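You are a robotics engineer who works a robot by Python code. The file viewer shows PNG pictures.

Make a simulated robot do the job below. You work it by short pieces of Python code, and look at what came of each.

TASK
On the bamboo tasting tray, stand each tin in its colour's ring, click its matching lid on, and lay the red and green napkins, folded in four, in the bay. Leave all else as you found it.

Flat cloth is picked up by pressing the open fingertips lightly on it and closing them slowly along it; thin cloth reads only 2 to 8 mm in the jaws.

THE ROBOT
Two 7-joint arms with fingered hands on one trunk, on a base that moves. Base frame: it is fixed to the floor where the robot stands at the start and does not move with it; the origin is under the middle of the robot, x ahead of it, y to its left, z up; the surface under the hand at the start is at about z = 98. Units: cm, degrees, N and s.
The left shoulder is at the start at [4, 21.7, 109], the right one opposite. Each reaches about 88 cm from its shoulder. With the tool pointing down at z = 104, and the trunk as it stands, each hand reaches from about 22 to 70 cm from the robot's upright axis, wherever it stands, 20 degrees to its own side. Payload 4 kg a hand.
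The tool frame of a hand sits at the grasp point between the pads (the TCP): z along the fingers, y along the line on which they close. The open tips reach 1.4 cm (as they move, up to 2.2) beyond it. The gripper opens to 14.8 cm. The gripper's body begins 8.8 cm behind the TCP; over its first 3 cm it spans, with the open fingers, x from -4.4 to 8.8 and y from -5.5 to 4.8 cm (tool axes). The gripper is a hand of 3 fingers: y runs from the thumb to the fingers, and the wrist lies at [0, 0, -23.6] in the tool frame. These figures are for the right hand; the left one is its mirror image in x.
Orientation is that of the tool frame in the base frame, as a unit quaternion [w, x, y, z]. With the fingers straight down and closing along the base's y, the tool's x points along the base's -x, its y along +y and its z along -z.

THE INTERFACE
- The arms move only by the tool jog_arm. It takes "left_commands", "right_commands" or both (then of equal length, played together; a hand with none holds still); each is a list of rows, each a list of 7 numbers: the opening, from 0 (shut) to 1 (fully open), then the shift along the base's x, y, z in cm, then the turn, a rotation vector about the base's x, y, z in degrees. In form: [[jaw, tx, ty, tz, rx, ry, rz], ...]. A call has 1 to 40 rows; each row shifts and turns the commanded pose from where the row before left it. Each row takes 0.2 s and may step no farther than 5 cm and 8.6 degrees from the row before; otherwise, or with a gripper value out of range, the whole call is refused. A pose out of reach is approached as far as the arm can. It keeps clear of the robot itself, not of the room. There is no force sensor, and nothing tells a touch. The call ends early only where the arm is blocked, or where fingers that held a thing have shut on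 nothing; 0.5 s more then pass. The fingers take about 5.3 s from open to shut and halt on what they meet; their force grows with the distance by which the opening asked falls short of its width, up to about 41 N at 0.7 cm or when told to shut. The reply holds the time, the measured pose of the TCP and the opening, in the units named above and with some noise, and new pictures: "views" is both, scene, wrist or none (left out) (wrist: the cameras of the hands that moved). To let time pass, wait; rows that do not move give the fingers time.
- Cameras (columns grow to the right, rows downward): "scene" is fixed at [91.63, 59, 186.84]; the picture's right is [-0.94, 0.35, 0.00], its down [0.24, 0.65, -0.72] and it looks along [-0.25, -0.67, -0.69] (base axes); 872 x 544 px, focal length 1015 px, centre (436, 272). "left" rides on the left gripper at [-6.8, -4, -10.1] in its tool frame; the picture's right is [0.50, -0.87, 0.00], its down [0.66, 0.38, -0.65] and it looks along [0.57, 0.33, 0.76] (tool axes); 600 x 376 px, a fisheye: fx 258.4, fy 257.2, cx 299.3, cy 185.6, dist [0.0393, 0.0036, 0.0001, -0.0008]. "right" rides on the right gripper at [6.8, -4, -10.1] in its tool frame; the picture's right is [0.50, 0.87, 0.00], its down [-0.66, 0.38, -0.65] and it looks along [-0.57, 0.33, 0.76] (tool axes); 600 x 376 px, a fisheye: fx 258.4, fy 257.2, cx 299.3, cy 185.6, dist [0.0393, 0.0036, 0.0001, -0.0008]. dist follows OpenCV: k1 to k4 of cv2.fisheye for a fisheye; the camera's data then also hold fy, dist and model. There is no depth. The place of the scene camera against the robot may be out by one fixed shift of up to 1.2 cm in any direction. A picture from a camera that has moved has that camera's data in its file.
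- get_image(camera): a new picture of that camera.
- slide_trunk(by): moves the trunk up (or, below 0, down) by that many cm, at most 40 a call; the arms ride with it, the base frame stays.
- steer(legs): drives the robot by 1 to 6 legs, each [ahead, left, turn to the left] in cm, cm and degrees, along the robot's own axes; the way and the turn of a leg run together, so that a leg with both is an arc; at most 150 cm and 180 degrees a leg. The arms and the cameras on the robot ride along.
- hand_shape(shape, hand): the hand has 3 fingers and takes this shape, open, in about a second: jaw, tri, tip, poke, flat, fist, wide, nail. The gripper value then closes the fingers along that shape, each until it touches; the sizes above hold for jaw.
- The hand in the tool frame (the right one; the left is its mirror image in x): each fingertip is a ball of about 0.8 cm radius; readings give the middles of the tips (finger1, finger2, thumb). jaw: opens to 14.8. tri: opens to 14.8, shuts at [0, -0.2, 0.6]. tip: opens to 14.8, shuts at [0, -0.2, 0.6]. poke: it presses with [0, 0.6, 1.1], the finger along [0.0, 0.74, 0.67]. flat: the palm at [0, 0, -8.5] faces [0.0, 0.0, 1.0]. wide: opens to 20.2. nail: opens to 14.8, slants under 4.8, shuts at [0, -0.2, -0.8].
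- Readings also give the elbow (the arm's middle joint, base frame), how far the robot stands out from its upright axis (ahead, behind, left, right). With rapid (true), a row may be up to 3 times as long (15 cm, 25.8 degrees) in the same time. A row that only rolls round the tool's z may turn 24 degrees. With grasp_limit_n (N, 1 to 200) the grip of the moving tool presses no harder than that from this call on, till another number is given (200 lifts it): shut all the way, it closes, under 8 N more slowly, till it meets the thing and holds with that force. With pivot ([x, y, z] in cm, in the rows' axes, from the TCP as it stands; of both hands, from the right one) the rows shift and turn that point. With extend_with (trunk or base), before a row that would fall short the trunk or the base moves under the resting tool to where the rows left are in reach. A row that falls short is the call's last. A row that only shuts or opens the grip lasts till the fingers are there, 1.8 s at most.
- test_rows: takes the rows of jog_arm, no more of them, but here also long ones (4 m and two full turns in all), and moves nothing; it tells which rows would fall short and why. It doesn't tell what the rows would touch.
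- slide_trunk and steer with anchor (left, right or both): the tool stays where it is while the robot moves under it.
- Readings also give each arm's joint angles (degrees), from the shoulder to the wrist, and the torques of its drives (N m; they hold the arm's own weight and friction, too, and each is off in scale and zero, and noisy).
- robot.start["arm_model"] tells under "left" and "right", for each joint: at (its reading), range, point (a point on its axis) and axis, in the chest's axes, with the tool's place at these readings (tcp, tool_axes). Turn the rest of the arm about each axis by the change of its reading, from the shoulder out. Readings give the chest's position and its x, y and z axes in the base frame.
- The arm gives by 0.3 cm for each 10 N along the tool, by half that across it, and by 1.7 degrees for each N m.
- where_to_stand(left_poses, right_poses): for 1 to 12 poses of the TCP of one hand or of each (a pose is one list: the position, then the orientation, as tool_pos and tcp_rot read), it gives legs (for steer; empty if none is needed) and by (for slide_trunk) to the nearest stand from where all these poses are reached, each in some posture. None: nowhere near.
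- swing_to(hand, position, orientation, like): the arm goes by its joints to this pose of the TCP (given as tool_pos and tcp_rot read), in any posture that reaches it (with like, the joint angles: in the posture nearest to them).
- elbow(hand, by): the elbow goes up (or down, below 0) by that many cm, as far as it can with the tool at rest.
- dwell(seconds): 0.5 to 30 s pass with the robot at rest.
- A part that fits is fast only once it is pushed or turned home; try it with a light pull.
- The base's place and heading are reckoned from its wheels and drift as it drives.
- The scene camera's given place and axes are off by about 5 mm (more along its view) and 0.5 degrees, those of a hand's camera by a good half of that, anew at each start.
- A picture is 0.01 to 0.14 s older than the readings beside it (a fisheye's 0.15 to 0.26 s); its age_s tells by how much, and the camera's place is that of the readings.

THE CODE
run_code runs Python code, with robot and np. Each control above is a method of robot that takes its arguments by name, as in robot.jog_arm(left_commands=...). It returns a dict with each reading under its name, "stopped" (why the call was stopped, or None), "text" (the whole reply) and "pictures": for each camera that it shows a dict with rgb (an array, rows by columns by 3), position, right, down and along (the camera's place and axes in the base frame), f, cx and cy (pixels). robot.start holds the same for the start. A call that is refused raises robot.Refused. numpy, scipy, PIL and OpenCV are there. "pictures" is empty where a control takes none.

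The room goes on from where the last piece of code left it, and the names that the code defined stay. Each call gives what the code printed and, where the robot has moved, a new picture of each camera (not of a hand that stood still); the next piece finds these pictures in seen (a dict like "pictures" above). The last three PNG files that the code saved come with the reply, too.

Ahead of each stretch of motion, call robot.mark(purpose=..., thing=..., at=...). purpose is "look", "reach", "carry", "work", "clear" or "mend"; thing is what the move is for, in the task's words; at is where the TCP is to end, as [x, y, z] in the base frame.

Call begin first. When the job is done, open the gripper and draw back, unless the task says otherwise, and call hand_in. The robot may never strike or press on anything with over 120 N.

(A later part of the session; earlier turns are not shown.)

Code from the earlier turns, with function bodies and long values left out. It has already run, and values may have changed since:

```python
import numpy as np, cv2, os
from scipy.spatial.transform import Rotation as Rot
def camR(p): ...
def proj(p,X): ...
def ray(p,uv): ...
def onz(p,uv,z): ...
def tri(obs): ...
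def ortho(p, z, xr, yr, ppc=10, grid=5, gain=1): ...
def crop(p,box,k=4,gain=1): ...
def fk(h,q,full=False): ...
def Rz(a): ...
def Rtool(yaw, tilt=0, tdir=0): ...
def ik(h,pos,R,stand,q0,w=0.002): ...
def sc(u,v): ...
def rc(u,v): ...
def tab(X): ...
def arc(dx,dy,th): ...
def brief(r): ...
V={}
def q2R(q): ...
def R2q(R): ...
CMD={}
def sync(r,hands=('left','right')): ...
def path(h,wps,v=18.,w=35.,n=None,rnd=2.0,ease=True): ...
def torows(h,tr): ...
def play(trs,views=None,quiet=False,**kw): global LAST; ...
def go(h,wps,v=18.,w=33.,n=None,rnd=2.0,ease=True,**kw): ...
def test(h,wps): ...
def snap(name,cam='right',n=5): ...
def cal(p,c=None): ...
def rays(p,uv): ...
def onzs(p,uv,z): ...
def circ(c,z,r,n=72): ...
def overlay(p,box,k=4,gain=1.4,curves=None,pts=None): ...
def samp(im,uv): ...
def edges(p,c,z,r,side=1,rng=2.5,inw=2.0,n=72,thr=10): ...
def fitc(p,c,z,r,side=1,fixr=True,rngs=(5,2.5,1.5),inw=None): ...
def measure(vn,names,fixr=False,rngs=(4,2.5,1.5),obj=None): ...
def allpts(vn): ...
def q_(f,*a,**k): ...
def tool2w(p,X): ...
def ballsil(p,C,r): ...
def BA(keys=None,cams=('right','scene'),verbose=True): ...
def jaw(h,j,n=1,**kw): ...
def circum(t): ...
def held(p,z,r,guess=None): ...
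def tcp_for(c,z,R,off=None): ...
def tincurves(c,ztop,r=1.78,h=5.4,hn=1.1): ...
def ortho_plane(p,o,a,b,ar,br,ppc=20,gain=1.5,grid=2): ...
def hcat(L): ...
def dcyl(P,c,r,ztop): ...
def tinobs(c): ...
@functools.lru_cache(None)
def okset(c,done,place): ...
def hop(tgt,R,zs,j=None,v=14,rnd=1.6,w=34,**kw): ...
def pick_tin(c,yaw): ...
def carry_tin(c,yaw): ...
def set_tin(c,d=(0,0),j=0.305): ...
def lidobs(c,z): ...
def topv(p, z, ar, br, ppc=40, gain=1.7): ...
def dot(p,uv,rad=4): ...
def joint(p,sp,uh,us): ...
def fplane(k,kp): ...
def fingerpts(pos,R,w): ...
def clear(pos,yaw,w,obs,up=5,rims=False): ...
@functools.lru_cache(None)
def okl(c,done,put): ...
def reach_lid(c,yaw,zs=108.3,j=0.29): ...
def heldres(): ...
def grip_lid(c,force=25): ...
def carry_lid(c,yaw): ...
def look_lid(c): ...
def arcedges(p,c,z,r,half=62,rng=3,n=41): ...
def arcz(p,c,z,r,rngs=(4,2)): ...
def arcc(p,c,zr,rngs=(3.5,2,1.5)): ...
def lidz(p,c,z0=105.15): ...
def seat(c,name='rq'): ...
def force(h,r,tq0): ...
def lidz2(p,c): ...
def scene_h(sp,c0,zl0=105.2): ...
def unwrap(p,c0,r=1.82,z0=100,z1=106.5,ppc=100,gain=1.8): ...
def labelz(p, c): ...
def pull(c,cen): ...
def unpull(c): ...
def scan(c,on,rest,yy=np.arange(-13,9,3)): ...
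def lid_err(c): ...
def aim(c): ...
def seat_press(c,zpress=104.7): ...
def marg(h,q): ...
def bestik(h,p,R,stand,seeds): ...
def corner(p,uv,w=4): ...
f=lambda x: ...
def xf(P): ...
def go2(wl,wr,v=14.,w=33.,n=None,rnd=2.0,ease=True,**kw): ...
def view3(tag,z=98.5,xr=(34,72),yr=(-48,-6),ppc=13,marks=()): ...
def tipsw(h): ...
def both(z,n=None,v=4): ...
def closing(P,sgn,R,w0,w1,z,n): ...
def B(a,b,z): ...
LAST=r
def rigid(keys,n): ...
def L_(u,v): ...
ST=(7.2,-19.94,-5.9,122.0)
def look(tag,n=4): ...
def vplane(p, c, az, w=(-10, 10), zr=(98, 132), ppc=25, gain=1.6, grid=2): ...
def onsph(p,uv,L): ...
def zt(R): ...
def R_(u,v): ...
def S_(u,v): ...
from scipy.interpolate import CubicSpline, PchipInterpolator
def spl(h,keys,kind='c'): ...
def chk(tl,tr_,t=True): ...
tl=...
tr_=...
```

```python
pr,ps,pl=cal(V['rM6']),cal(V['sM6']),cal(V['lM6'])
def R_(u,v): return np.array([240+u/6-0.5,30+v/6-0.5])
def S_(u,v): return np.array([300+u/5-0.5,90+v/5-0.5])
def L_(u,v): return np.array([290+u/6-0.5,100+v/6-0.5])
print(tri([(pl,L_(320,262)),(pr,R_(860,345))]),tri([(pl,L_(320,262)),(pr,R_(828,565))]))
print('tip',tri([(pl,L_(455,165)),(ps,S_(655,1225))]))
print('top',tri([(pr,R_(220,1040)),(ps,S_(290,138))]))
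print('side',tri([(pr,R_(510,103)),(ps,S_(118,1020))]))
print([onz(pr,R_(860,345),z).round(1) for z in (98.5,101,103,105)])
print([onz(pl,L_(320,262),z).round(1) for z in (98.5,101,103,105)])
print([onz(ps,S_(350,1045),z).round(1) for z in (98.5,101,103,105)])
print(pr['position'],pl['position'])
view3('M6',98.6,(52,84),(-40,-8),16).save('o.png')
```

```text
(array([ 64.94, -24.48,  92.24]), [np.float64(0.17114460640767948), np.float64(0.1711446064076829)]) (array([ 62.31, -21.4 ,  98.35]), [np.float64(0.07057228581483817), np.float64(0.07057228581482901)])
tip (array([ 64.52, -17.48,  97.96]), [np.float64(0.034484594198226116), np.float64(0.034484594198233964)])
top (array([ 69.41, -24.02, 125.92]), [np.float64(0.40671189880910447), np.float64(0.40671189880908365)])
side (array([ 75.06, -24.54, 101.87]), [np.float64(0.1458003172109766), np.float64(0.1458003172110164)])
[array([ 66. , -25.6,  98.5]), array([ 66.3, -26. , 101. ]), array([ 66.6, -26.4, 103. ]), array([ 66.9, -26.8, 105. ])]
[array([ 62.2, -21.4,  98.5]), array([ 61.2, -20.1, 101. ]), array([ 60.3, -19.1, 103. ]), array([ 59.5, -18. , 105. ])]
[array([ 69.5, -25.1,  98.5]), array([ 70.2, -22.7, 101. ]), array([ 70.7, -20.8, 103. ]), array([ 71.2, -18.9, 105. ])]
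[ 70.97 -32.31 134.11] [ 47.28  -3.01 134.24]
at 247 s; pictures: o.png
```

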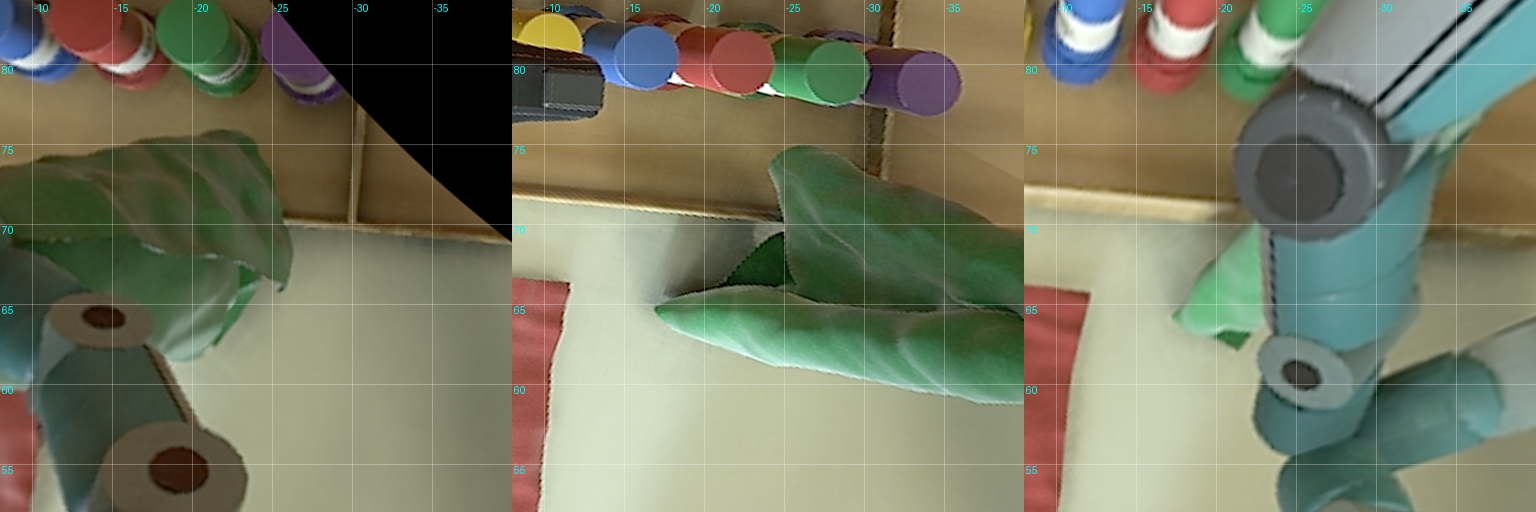

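```python
ql=LAST['left_joint angles']
for az in (-20,-35,-50,-70):
  for tilt in (45,60,75):
    print(az,tilt,[bestik('left',np.array((58,-28,113.)),Rtool(az+d,tilt,az),ST,[ql]) for d in (120,180)])
print(bestik('right',np.array((60,-31,136.)),Rtool(25,18,10),ST,[LAST['right_joint angles']]))
print(bestik('left',np.array((48,-20,115.)),Rtool(100,55,-45),ST,[ql]))
```

```text
-20 45 ['[ 107   16  -94  120 -152  101   93] e0.0 m12 elz133', '[  98   16  -84  120 -162  114  140] e0.0 m2 elz127']
-20 60 ['[ 129    5 -126  129 -162   81  138] e0.0 m2 elz144', '[ 115   14 -107  127 -162   96  170] e1.5 m2 elz136']
-20 75 ['[ 144  -20 -141  129 -162   78  170] e3.2 m2 elz148', '[ 118   12 -109  126 -162   95  170] e6.3 m2 elz138']
-35 45 ['[ 102   23  -89  122 -147   89   80] e0.0 m17 elz130', '[  92   22  -77  122 -155  103  127] e0.0 m9 elz124']
-35 60 ['[ 118   21 -115  130 -162   71  115] e0.9 m2 elz138', '[ 115   22 -111  129 -162   74  170] e1.0 m2 elz136']
-35 75 ['[ 110   27 -105  129 -162   70  103] e5.8 m2 elz133', '[ 110   27 -105  129 -162   70  163] e5.8 m2 elz133']
-50 45 ['[  98   28  -85  119 -136   77   63] e0.0 m25 elz127', '[  88   27  -72  119 -143   90  113] e0.0 m21 elz122']
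-50 60 ['[  90   33  -84  128 -157   71   74] e0.0 m7 elz122', '[  76   30  -67  128 -160   83  118] e0.0 m4 elz115']
-50 75 ['[  56   30  -51  129 -162   70   47] e2.0 m2 elz105', '[  56   30  -51  129 -162   71  106] e2.0 m2 elz105']
-70 45 ['[  92   32  -79  111 -116   68   30] e0.0 m33 elz124', '[  86   30  -70  111 -121   77   86] e0.0 m33 elz121']
-70 60 ['[  85   38  -78  118 -122   50   40] e0.0 m26 elz120', '[  74   35  -63  118 -127   63   91] e0.0 m26 elz115']
-70 75 ['[  76   42  -77  121 -135   31   53] e0.0 m23 elz115', '[  59   36  -54  121 -132   49   90] e0.0 m23 elz107']
[ 126   14  -81   65 -124  133   66] e0.0 m31 elz144
[  91   39  -68  142 -142   94   91] e3.3 m2 elz124
at 247 s; pictures: none, as the robot has not moved
```

```python
tr_=spl('right',[(10,(65.5,-27.5,132),Rtool(68,19,15)),(22,(61,-32,136.5),Rtool(0,18,5))])
tl=spl('left',[(22,(54,-17,116),Rtool(95,55,-72),3.0/14.8)])
chk(tl,tr_)
robot.mark(purpose="mend",thing="green napkin",at=[61,-32,136.5])
play({'left':tl,'right':tr_})
look('M7',6)
crop(V['sM7'],(330,0,520,280),4,1.9).save('s.png')
crop(V['rM7'],(150,0,450,260),4,2.0).save('r.png')
crop(V['lM7'],(0,0,600,376),2,1.7).save('l.png')
```

```text
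gap [23.9 23.7 23.4 23.1 22.8 22.6 22.5 22.4 22.5 22.7 23.  23.3 23.7 24.1 24.5 24.9 25.2 25.5 25.8 26.  26.1 26.1]
left max step 0.76 4.7 min z 116.0
right max step 1.26 7.5 min z 124.22
every row is in reach
left fingertips at the last pose, as now bent (base frame): [[53.9, -17.4, 115.0], [53.8, -18.2, 116.0], [54.9, -17.6, 115.8]]
right fingertips at the last pose, as now bent (base frame): [[60.4, -32.3, 136.4], [61.2, -31.9, 136.5], [61.0, -33.1, 136.3]]
t 252.4 left pos [53.94, -17.22, 116.03] err [-0.06 -0.22  0.03] rot [ 0.19  0.1  -0.09] w 3.11 q [  81   52  -62  127 -108   66   69] tq [14.79, 1.66, 4.38, -0.15, -0.26, -0.61, -0.01]
t 252.4 right pos [60.94, -32.28, 136.5] err [-0.06 -0.28  0.  ] rot [-0.17  0.33 -0.14] w 1.19 q [ 127   13  -83   62 -127  136   86] tq [16.08, 1.46, 4.28, -2.32, -0.04, -0.25, -0.12]
at 255 s; pictures: scene, right, left, s.png, r.png, l.png
```

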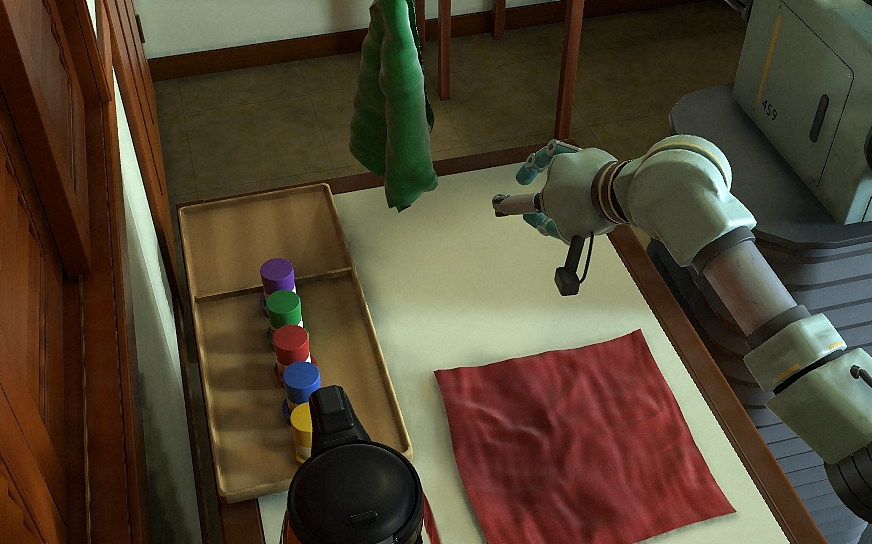

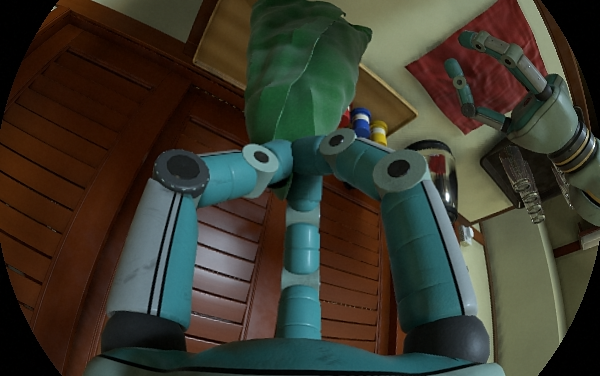

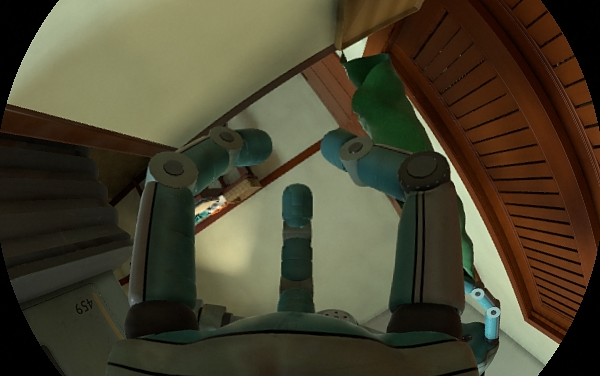

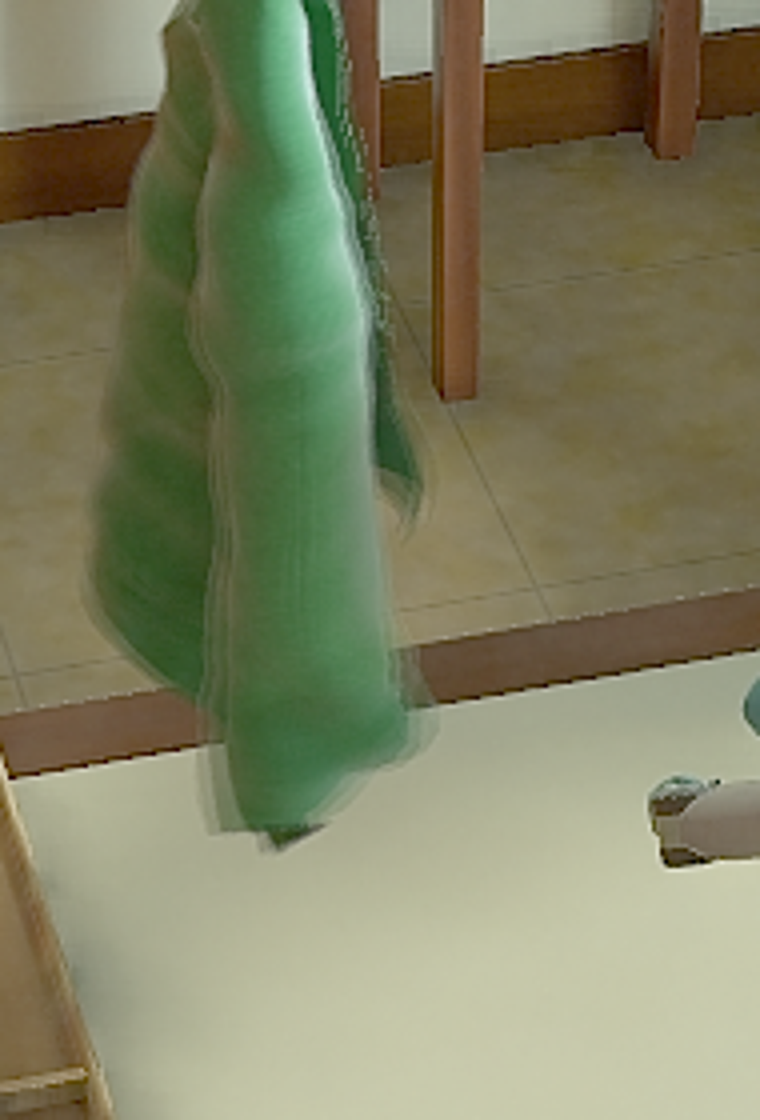

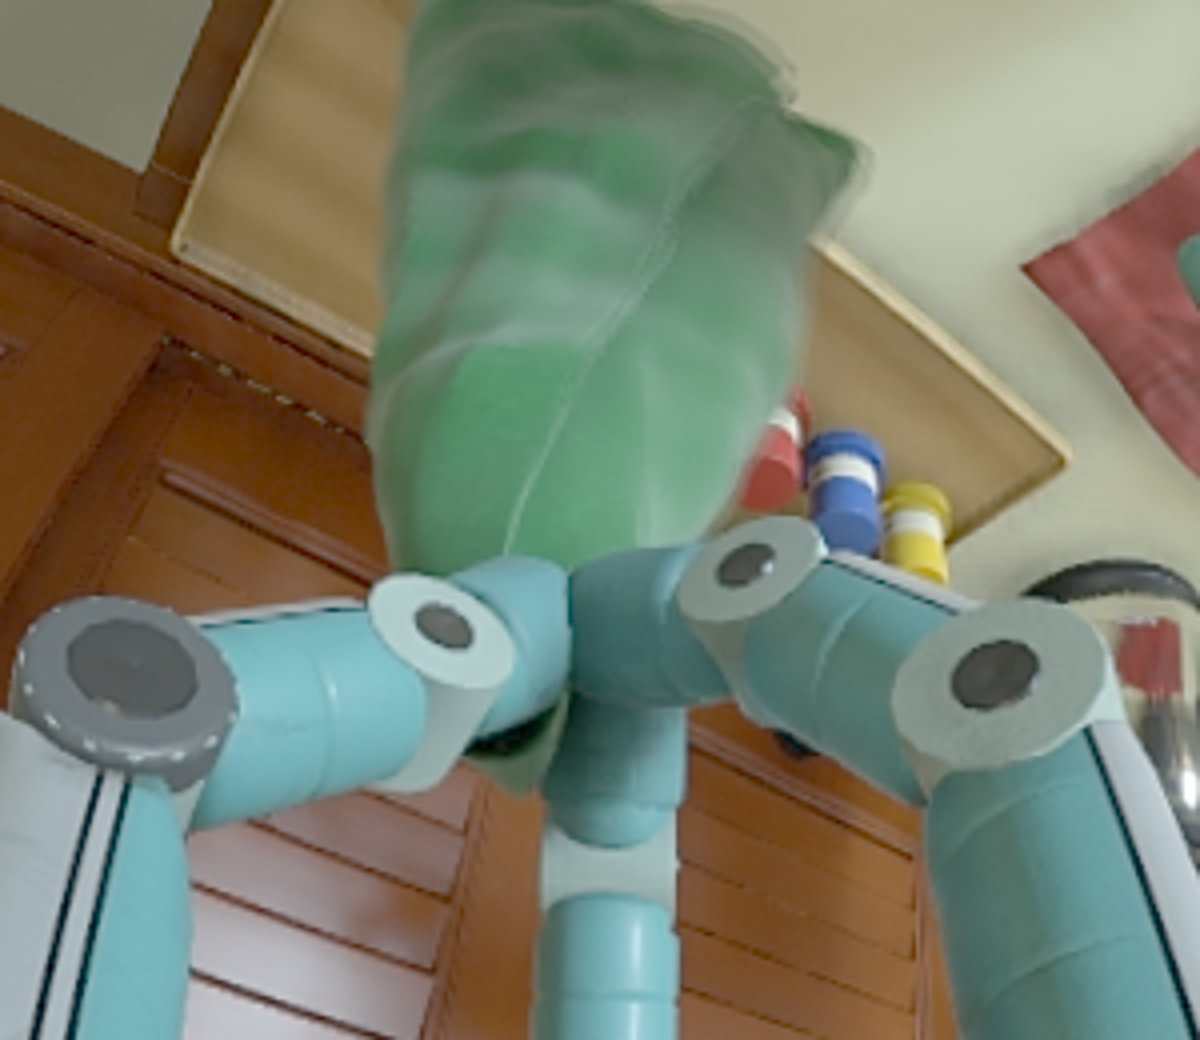

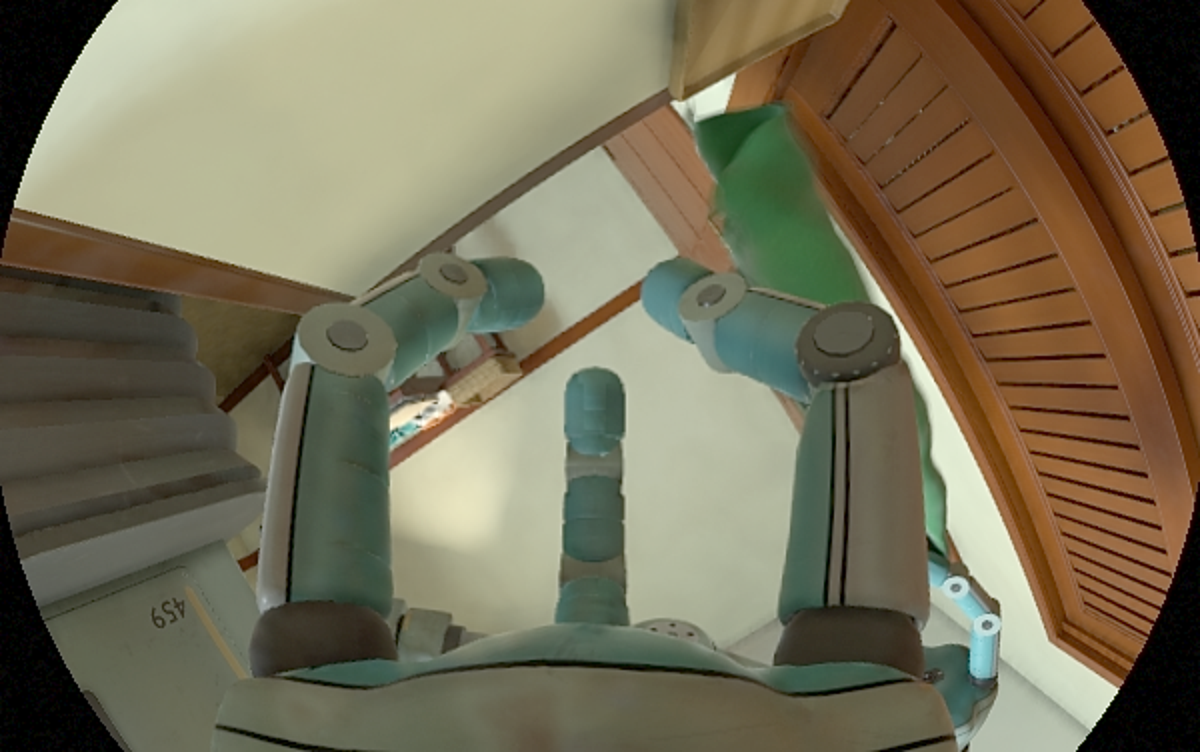

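```python
import time
time.sleep(3)
look('M7',4)
crop(V['sM7'],(330,0,520,280),4,1.9).save('s.png')
crop(V['rM7'],(150,0,450,260),4,2.0).save('r.png')
crop(V['lM7'],(300,30,500,300),4,1.9).save('l.png')
```

```text
at 257 s; pictures: s.png, r.png, l.png
```

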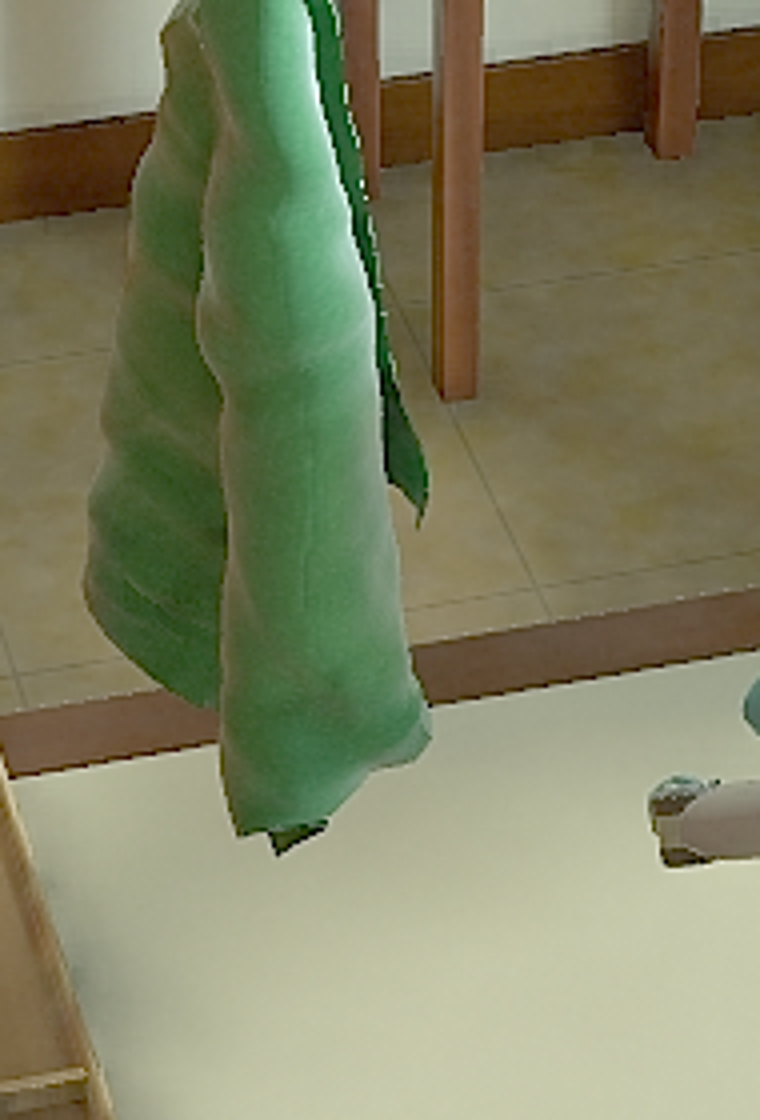

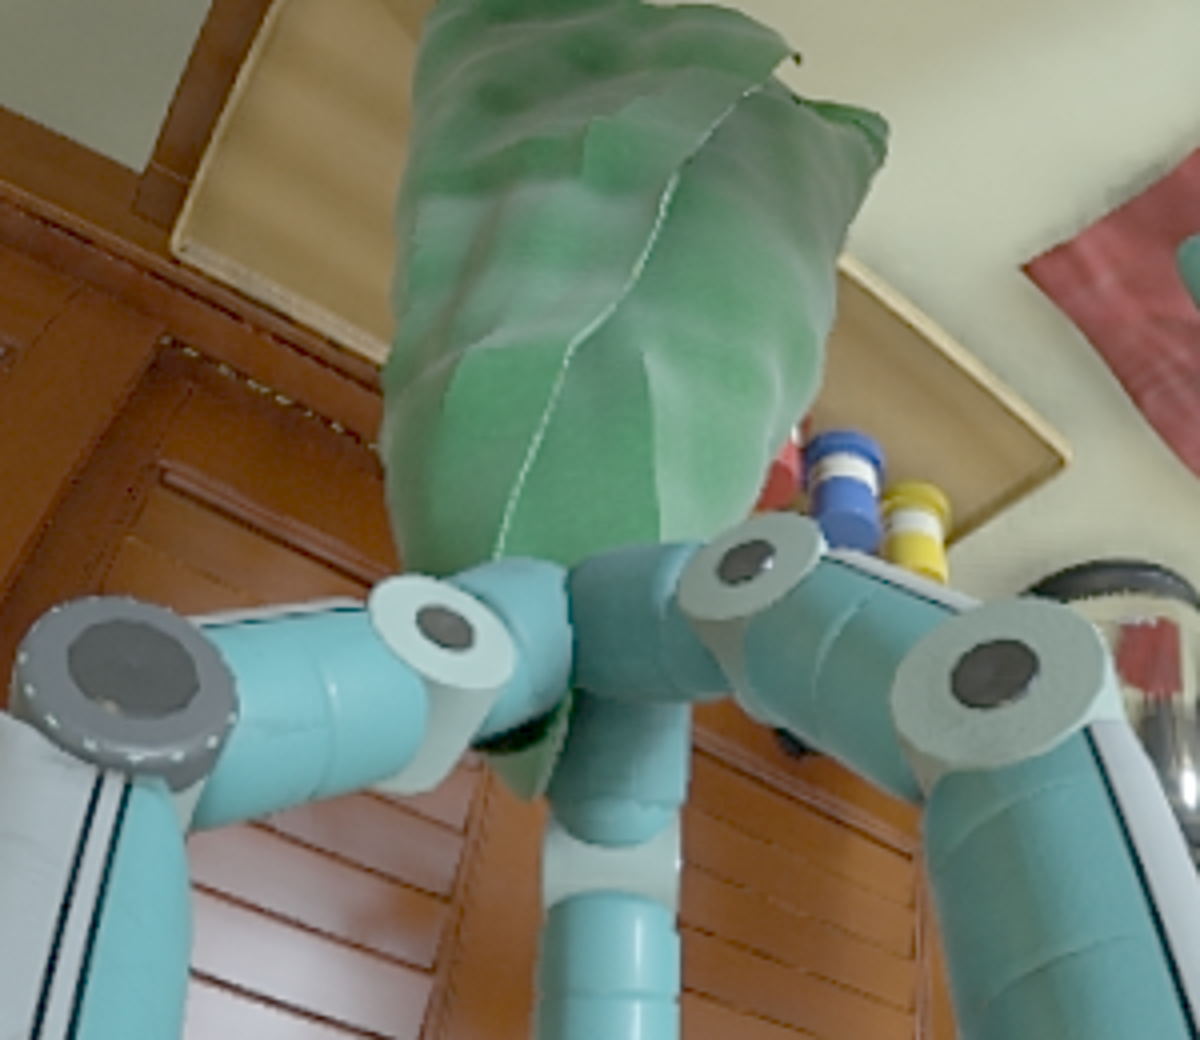

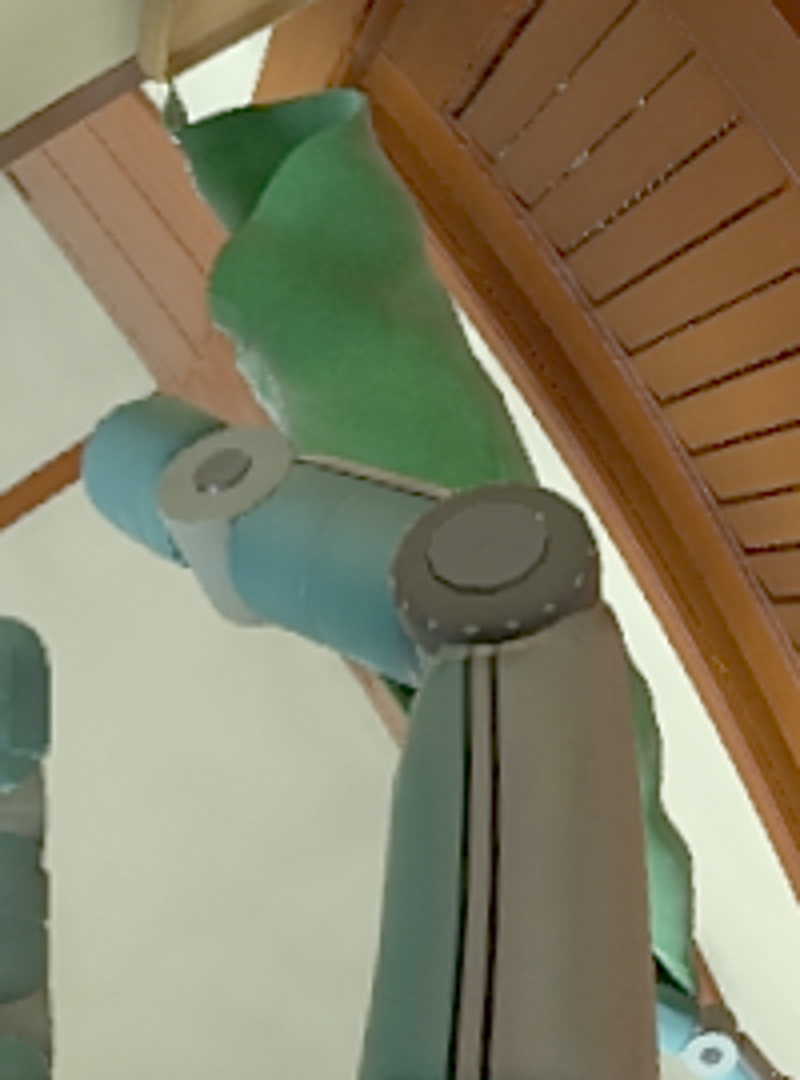

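```python
pr,ps,pl=cal(V['rM7']),cal(V['sM7']),cal(V['lM7'])
def R_(u,v): return np.array([150+u/4-0.5,v/4-0.5])
def S_(u,v): return np.array([330+u/4-0.5,v/4-0.5])
def L_(u,v): return np.array([300+u/4-0.5,30+v/4-0.5])
for nm,a,b in [('tip',(799,65),(417,528)),('knee',(796,52),(430,485)),('bulge',(886,135),(430,735))]:
    X=tri([(pr,R_(*a)),(ps,S_(*b))]);print(nm,X,(proj(pl,X[0])-[300,30]+.5)*4, np.linalg.norm(X[0]-[61,-32.3,136.3]))
print('A',tri([(pl,L_(170,85)),(ps,S_(280,856))]))
print('low',tri([(pl,L_(362,92)),(ps,S_(238,836))]))
# edge curve: match right-camera samples to the scene edge
E=np.array([(430,485),(415,440),(392,385),(383,310),(376,240),(352,140),(342,50),(333,0)],float);Es=np.vstack([np.linspace(E[i],E[i+1],20) for i in range(len(E)-1)])
for a in [(770,80),(720,120),(680,170),(655,235),(625,290),(572,345),(545,425)]:
    o=[tri([(pr,R_(*a)),(ps,S_(*b))]) for b in Es];o=min(o,key=lambda x:x[1][0]);print(a,o[0].round(1),round(o[1][0],2))
for a in [(760,25),(720,5),(650,2)]: print(a,[onz(pr,R_(*a),z).round(1) for z in (109,111,113)])
hcat([crop(V['sM7'],(410,85,450,145),14,2.2),crop(V['rM7'],(300,0,380,60),12,2.0)]).save('o.png')
```

```text
tip (array([ 59.11, -30.38, 116.91]), [np.float64(0.07143036604875669), np.float64(0.07143036604875144)]) [268.17 488.15] 19.575008622916922
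knee (array([ 58.56, -30.85, 117.96]), [np.float64(0.04736669700970895), np.float64(0.04736669700972195)]) [271.6  535.81] 18.56292923279542
bulge (array([ 60.41, -26.08, 112.98]), [np.float64(0.0034079615361803364), np.float64(0.003407961536200225)]) [232.24 284.99] 24.14435398125656
A (array([ 63.58, -30.15, 106.51]), [np.float64(0.29695822167139163), np.float64(0.2969582216714256)])
low (array([ 65.99, -26.71, 110.61]), [np.float64(0.17160802502184241), np.float64(0.17160802502183034)])
(770, 80) [ 59.  -31.3 119.6] 0.01
(720, 120) [ 59.4 -32.2 122.7] 0.01
(680, 170) [ 59.6 -32.8 125.8] 0.01
(655, 235) [ 60.  -32.9 127.8] 0.0
(625, 290) [ 60.1 -33.2 129.7] 0.01
(572, 345) [ 60.2 -33.7 131.7] 0.0
(545, 425) [ 60.7 -33.4 132.5] 0.36
(760, 25) [array([ 60.8, -30.5, 109. ]), array([ 60.3, -30.8, 111. ]), array([ 59.7, -31.1, 113. ])]
(720, 5) [array([ 60.9, -31.9, 109. ]), array([ 60.4, -32.2, 111. ]), array([ 59.9, -32.4, 113. ])]
(650, 2) [array([ 62.1, -33.9, 109. ]), array([ 61.5, -34. , 111. ]), array([ 60.9, -34.1, 113. ])]
at 257 s; pictures: o.png
```

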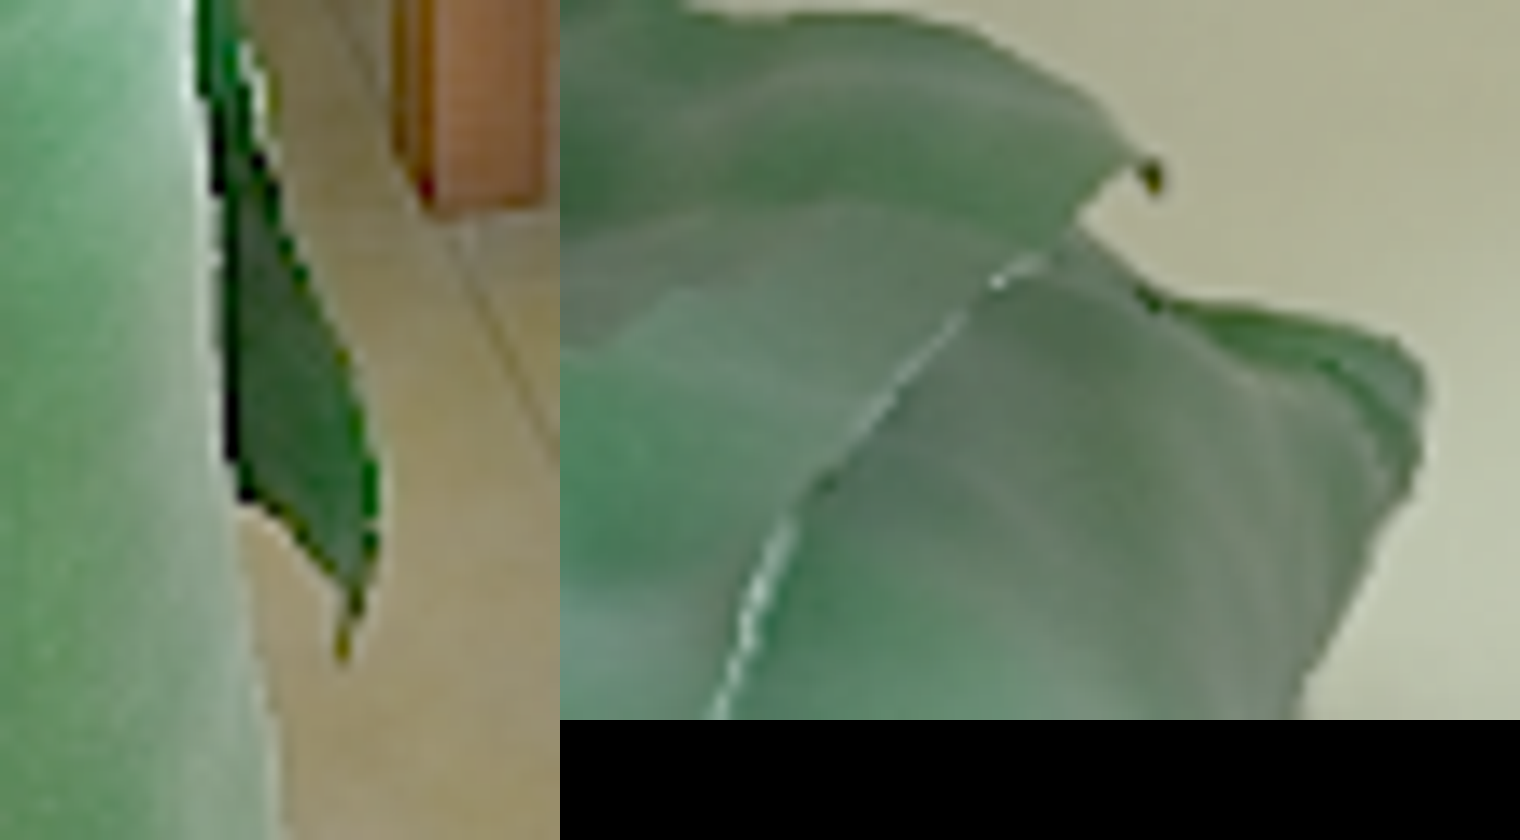

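```python
print(pl['position'],pr['position'])
E=np.array([(414,508),(400,492),(385,482)],float);Es=np.vstack([np.linspace(E[i],E[i+1],20) for i in range(len(E)-1)])
for a in [(785,42),(770,30),(750,17),(720,5)]:
    o=[tri([(pr,R_(*a)),(ps,S_(*b))]) for b in Es];o=min(o,key=lambda x:x[1][0]);print(a,o[0].round(1),round(o[1][0],2))
for b in [(375,330),(383,420),(388,500),(400,580),(412,680)]:
    d=ray(ps,S_(*b));print('s',b,[(ps['position']+d*(y-ps['position'][1])/d[1]).round(1) for y in (-27,-29,-31)])
for b in [(210,290),(245,380),(285,445),(385,690),(410,740)]:
    d=ray(pl,L_(*b));print('l',b,[(pl['position']+d*(y-pl['position'][1])/d[1]).round(1) for y in (-27,-29,-31)])
for b in [(775,82),(800,102),(840,125),(862,185),(835,260),(822,380)]:
    print('r',b,[onz(pr,R_(*b),z).round(1) for z in (114,117,120,123)])
for az in (-40,-50,-60):
  for tilt in (50,60,70):
    print(az,tilt,[bestik('left',np.array((58.6,-31.3,118.)),Rtool(az+d,tilt,az),ST,[LAST['left_joint angles']]) for d in (120,180)])
```

```text
[ 55.49  -4.52 117.11] [ 51.58 -36.16 144.11]
(785, 42) [ 58.8 -31.1 117. ] 0.16
(770, 30) [ 58.8 -31.5 116.8] 0.07
(750, 17) [ 58.8 -32.  116.6] 0.0
(720, 5) [ 58.9 -32.8 116.6] 0.0
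s (375, 330) [array([ 61.6, -27. , 126.3]), array([ 60.9, -29. , 124.9]), array([ 60.2, -31. , 123.5])]
s (383, 420) [array([ 61.4, -27. , 123.4]), array([ 60.7, -29. , 121.9]), array([ 60. , -31. , 120.4])]
s (388, 500) [array([ 61.3, -27. , 120.7]), array([ 60.6, -29. , 119.2]), array([ 59.8, -31. , 117.7])]
s (400, 580) [array([ 61. , -27. , 117.9]), array([ 60.2, -29. , 116.3]), array([ 59.5, -31. , 114.8])]
s (412, 680) [array([ 60.6, -27. , 114.3]), array([ 59.9, -29. , 112.7]), array([ 59.1, -31. , 111. ])]
l (210, 290) [array([ 60.1, -27. , 112.6]), array([ 60.6, -29. , 112.2]), array([ 61. , -31. , 111.8])]
l (245, 380) [array([ 59.6, -27. , 114.7]), array([ 60. , -29. , 114.5]), array([ 60.3, -31. , 114.3])]
l (285, 445) [array([ 59.5, -27. , 116.4]), array([ 59.8, -29. , 116.3]), array([ 60.2, -31. , 116.2])]
l (385, 690) [array([ 58.3, -27. , 122. ]), array([ 58.6, -29. , 122.5]), array([ 58.8, -31. , 122.9])]
l (410, 740) [array([ 58.2, -27. , 123.3]), array([ 58.5, -29. , 123.8]), array([ 58.7, -31. , 124.4])]
r (775, 82) [array([ 60.7, -30. , 114. ]), array([ 59.8, -30.6, 117. ]), array([ 58.9, -31.2, 120. ]), array([ 58. , -31.8, 123. ])]
r (800, 102) [array([ 60.8, -29. , 114. ]), array([ 59.9, -29.7, 117. ]), array([ 58.9, -30.5, 120. ]), array([ 58. , -31.2, 123. ])]
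r (840, 125) [array([ 60.7, -27.7, 114. ]), array([ 59.8, -28.5, 117. ]), array([ 58.9, -29.4, 120. ]), array([ 58. , -30.2, 123. ])]
r (862, 185) [array([ 61.9, -25.9, 114. ]), array([ 60.9, -27. , 117. ]), array([ 59.8, -28. , 120. ]), array([ 58.8, -29. , 123. ])]
r (835, 260) [array([ 64.5, -25. , 114. ]), array([ 63.2, -26.1, 117. ]), array([ 61.9, -27.2, 120. ]), array([ 60.6, -28.3, 123. ])]
r (822, 380) [array([ 68.6, -22.4, 114. ]), array([ 66.9, -23.7, 117. ]), array([ 65.2, -25.1, 120. ]), array([ 63.5, -26.5, 123. ])]
-40 50 ['[ 104   21  -85  117 -145   86   75] e0.0 m19 elz131', '[  94   19  -73  117 -153   98  124] e0.0 m11 elz126']
-40 60 ['[  97   23  -83  124 -161   88   79] e0.0 m3 elz127', '[  96   22  -81  124 -162   90  137] e0.0 m2 elz126']
-40 70 ['[ 114   23 -104  126 -162   69  105] e2.1 m2 elz135', '[ 114   23 -104  126 -162   69  165] e2.1 m2 elz135']
-50 50 ['[ 100   24  -81  116 -137   77   64] e0.0 m27 elz129', '[  92   22  -70  116 -144   89  114] e0.0 m20 elz124']
-50 60 ['[  93   27  -78  122 -151   76   69] e0.0 m13 elz125', '[  83   24  -65  122 -157   88  116] e0.0 m7 elz119']
-50 70 ['[  90   30  -80  126 -162   69   77] e0.6 m2 elz122', '[  89   30  -79  126 -162   69  136] e0.6 m2 elz122']
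-60 50 ['[  98   27  -79  112 -126   70   50] e0.0 m32 elz127', '[  90   25  -69  112 -132   80  103] e0.0 m32 elz123']
-60 60 ['[  90   30  -75  119 -138   64   56] e0.0 m25 elz123', '[  81   27  -63  119 -142   76  106] e0.0 m22 elz118']
-60 70 ['[  81   32  -70  123 -150   60   61] e0.0 m14 elz118', '[  70   27  -56  123 -151   71  106] e0.0 m13 elz112']
at 257 s; pictures: none, as the robot has not moved
```

```python
Rl=Rtool(130,52,-50); w=1.9; r_=w/2+0.8
def tcp_from_thumb(T,R,r): return np.array(T)+r*R[:,1]-0.65*R[:,2]
wps=[(tcp_from_thumb((58.6,-26.0,117.8),Rl,r_),Rl,w/14.8),(tcp_from_thumb((59.15,-29.5,117.8),Rl,r_),Rl,w/14.8),(tcp_from_thumb((59.25,-31.7,117.7),Rl,r_),Rl,w/14.8)]
print([a[0].round(1) for a in wps])
tl=spl('left',[(9,)+wps[0],(13,)+wps[1],(18,)+wps[2]],'p')
print(robot.test_rows(left_commands=torows('left',tl))['text'][:60])
robot.mark(purpose="mend",thing="green napkin",at=wps[-1][0].tolist())
play({'left':tl})
look('M8',4)
crop(V['sM8'],(380,60,500,180),8,2.0).save('s.png')
crop(V['rM8'],(270,0,420,100),7,2.0).save('r.png')
crop(V['lM8'],(220,80,400,240),6,2.0).save('l.png')
print(tipsw('left'))
```

```text
[array([ 56.9, -26.7, 118.2]), array([ 57.5, -30.2, 118.2]), array([ 57.6, -32.4, 118.1])]
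every row is in reach
left fingertips at the last pose, as n
t 262.0 left pos [57.5, -32.62, 118.08] err [-0.08 -0.19 -0.02] rot [ 0.08 -0.15  0.03] w 1.89 q [  93   20  -72  118 -147   89  119] tq [17.12, 1.41, 5.05, 0.01, -0.54, -0.58, 0.01]
[[ 56.66 -32.79 116.52]
 [ 57.71 -34.32 118.87]
 [ 59.15 -31.78 117.7 ]]
at 262 s; pictures: scene, left, s.png, r.png, l.png
```

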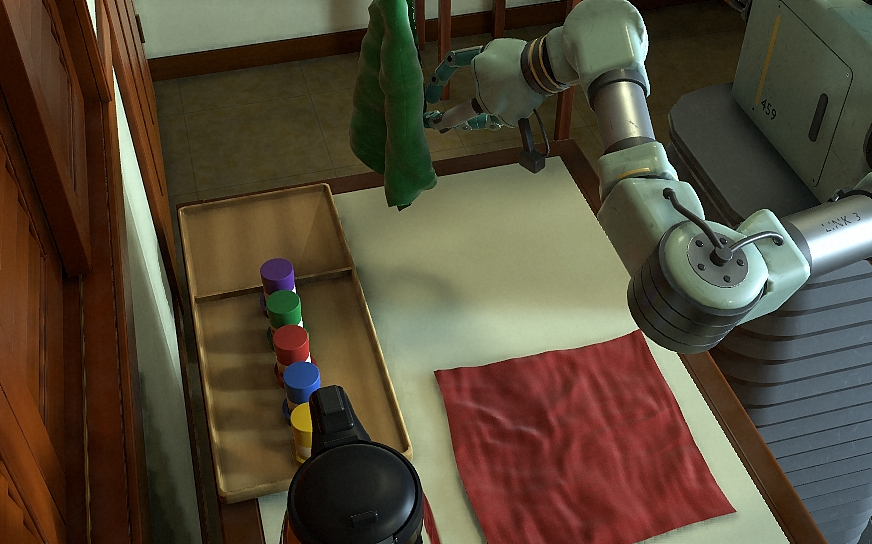

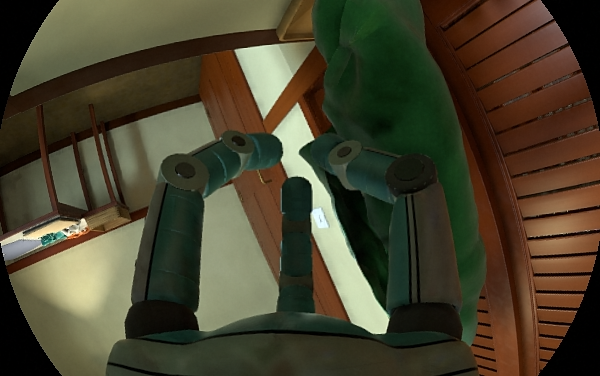

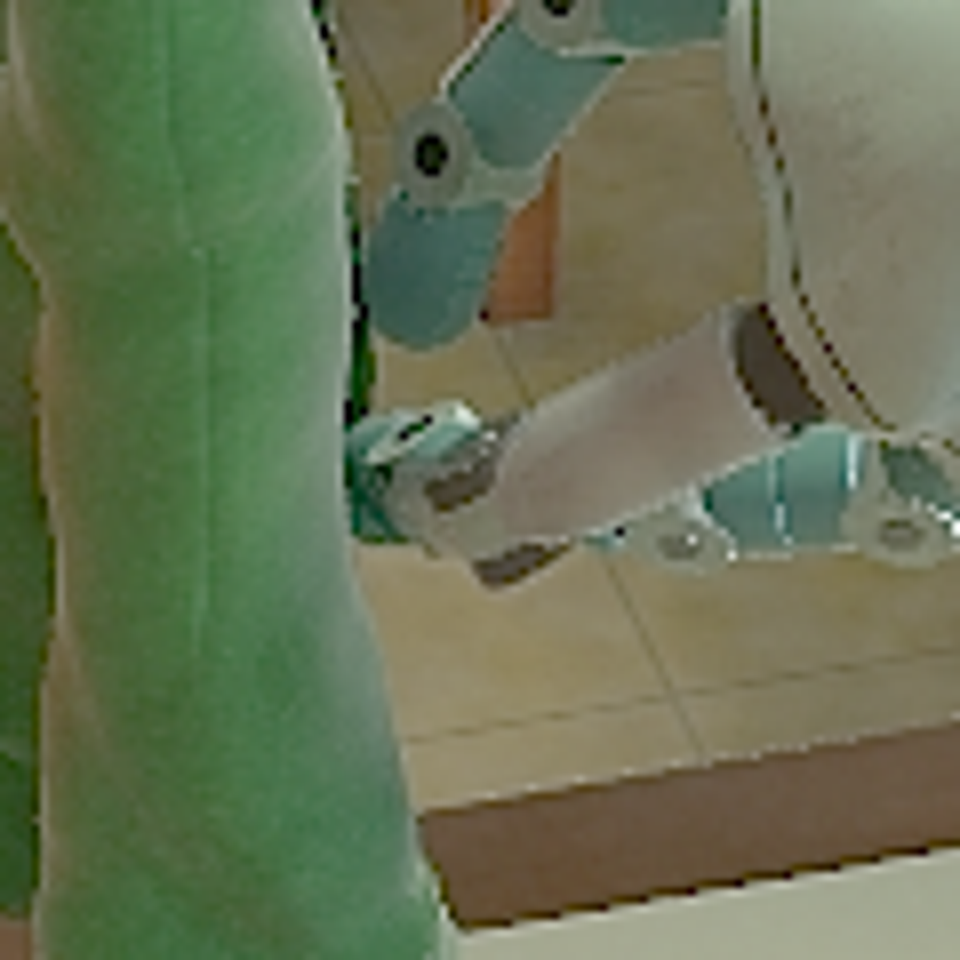

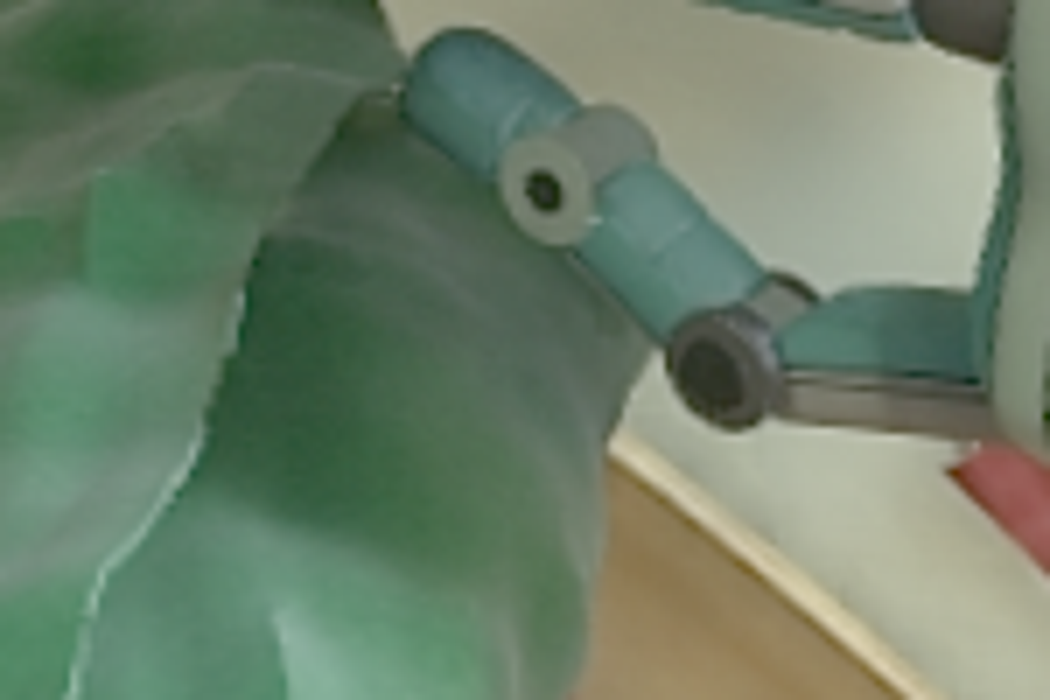

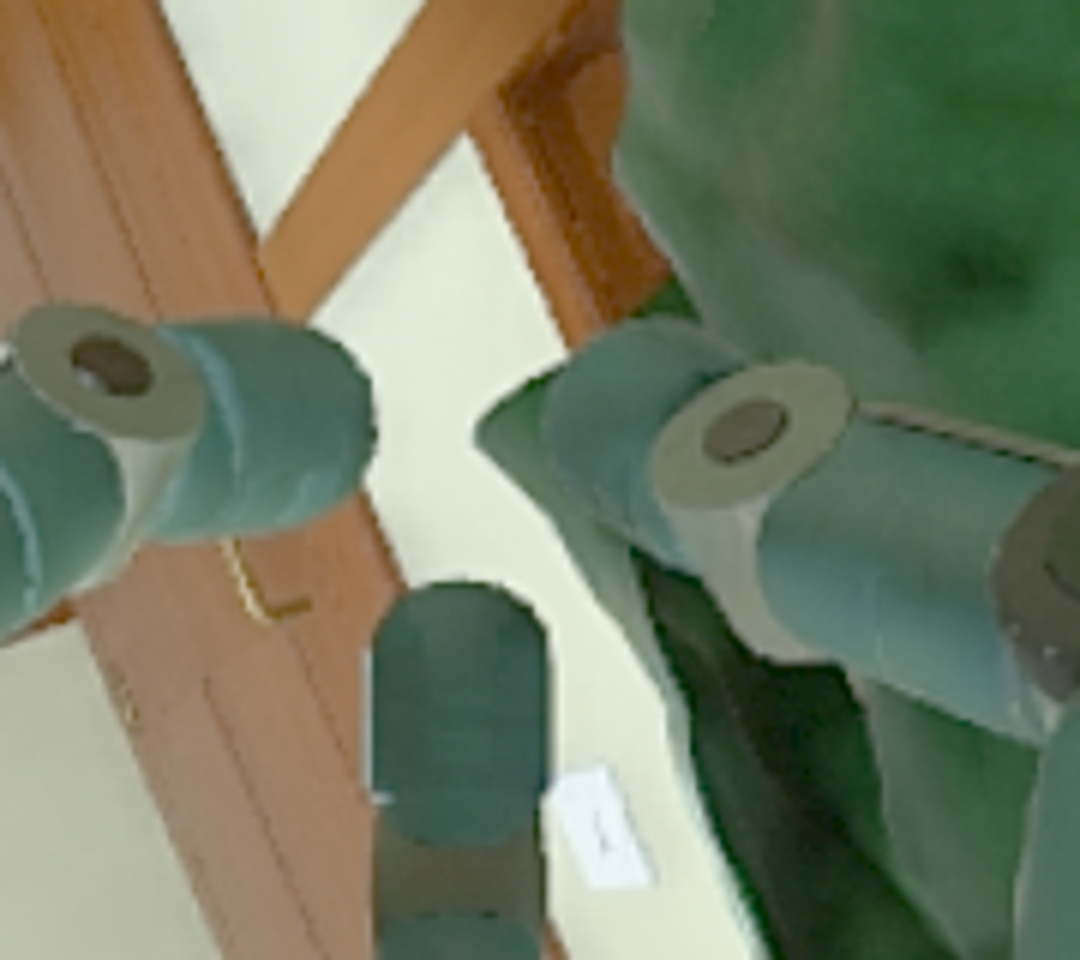

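```python
Rl=Rtool(134,52,-46)
wps=[(tcp_from_thumb((59.1,-28.8,117.8),Rl,r_),Rl,w/14.8),(tcp_from_thumb((61.0,-28.6,117.8),Rl,r_),Rl,w/14.8)]
tl=spl('left',[(4,)+wps[0],(9,)+wps[1]],'p')
play({'left':tl})
time.sleep(2)
look('M9',4)
crop(V['sM9'],(360,60,480,180),8,2.0).save('s.png')
crop(V['rM9'],(270,0,420,100),7,2.0).save('r.png')
crop(V['lM9'],(220,80,400,240),6,2.0).save('l.png')
print(tipsw('left'))
```

```text
t 264.2 left pos [59.33, -29.66, 118.19] err [-0.06 -0.21 -0.01] rot [ 0.17 -0.03 -0.04] w 1.89 q [  93   24  -71  119 -147   90  119] tq [17.12, 1.2, 5.04, -0.94, -0.55, -0.59, -0.06]
[[ 58.5  -29.88 116.63]
 [ 59.66 -31.35 118.97]
 [ 60.92 -28.71 117.8 ]]
at 265 s; pictures: scene, left, s.png, r.png, l.png
```

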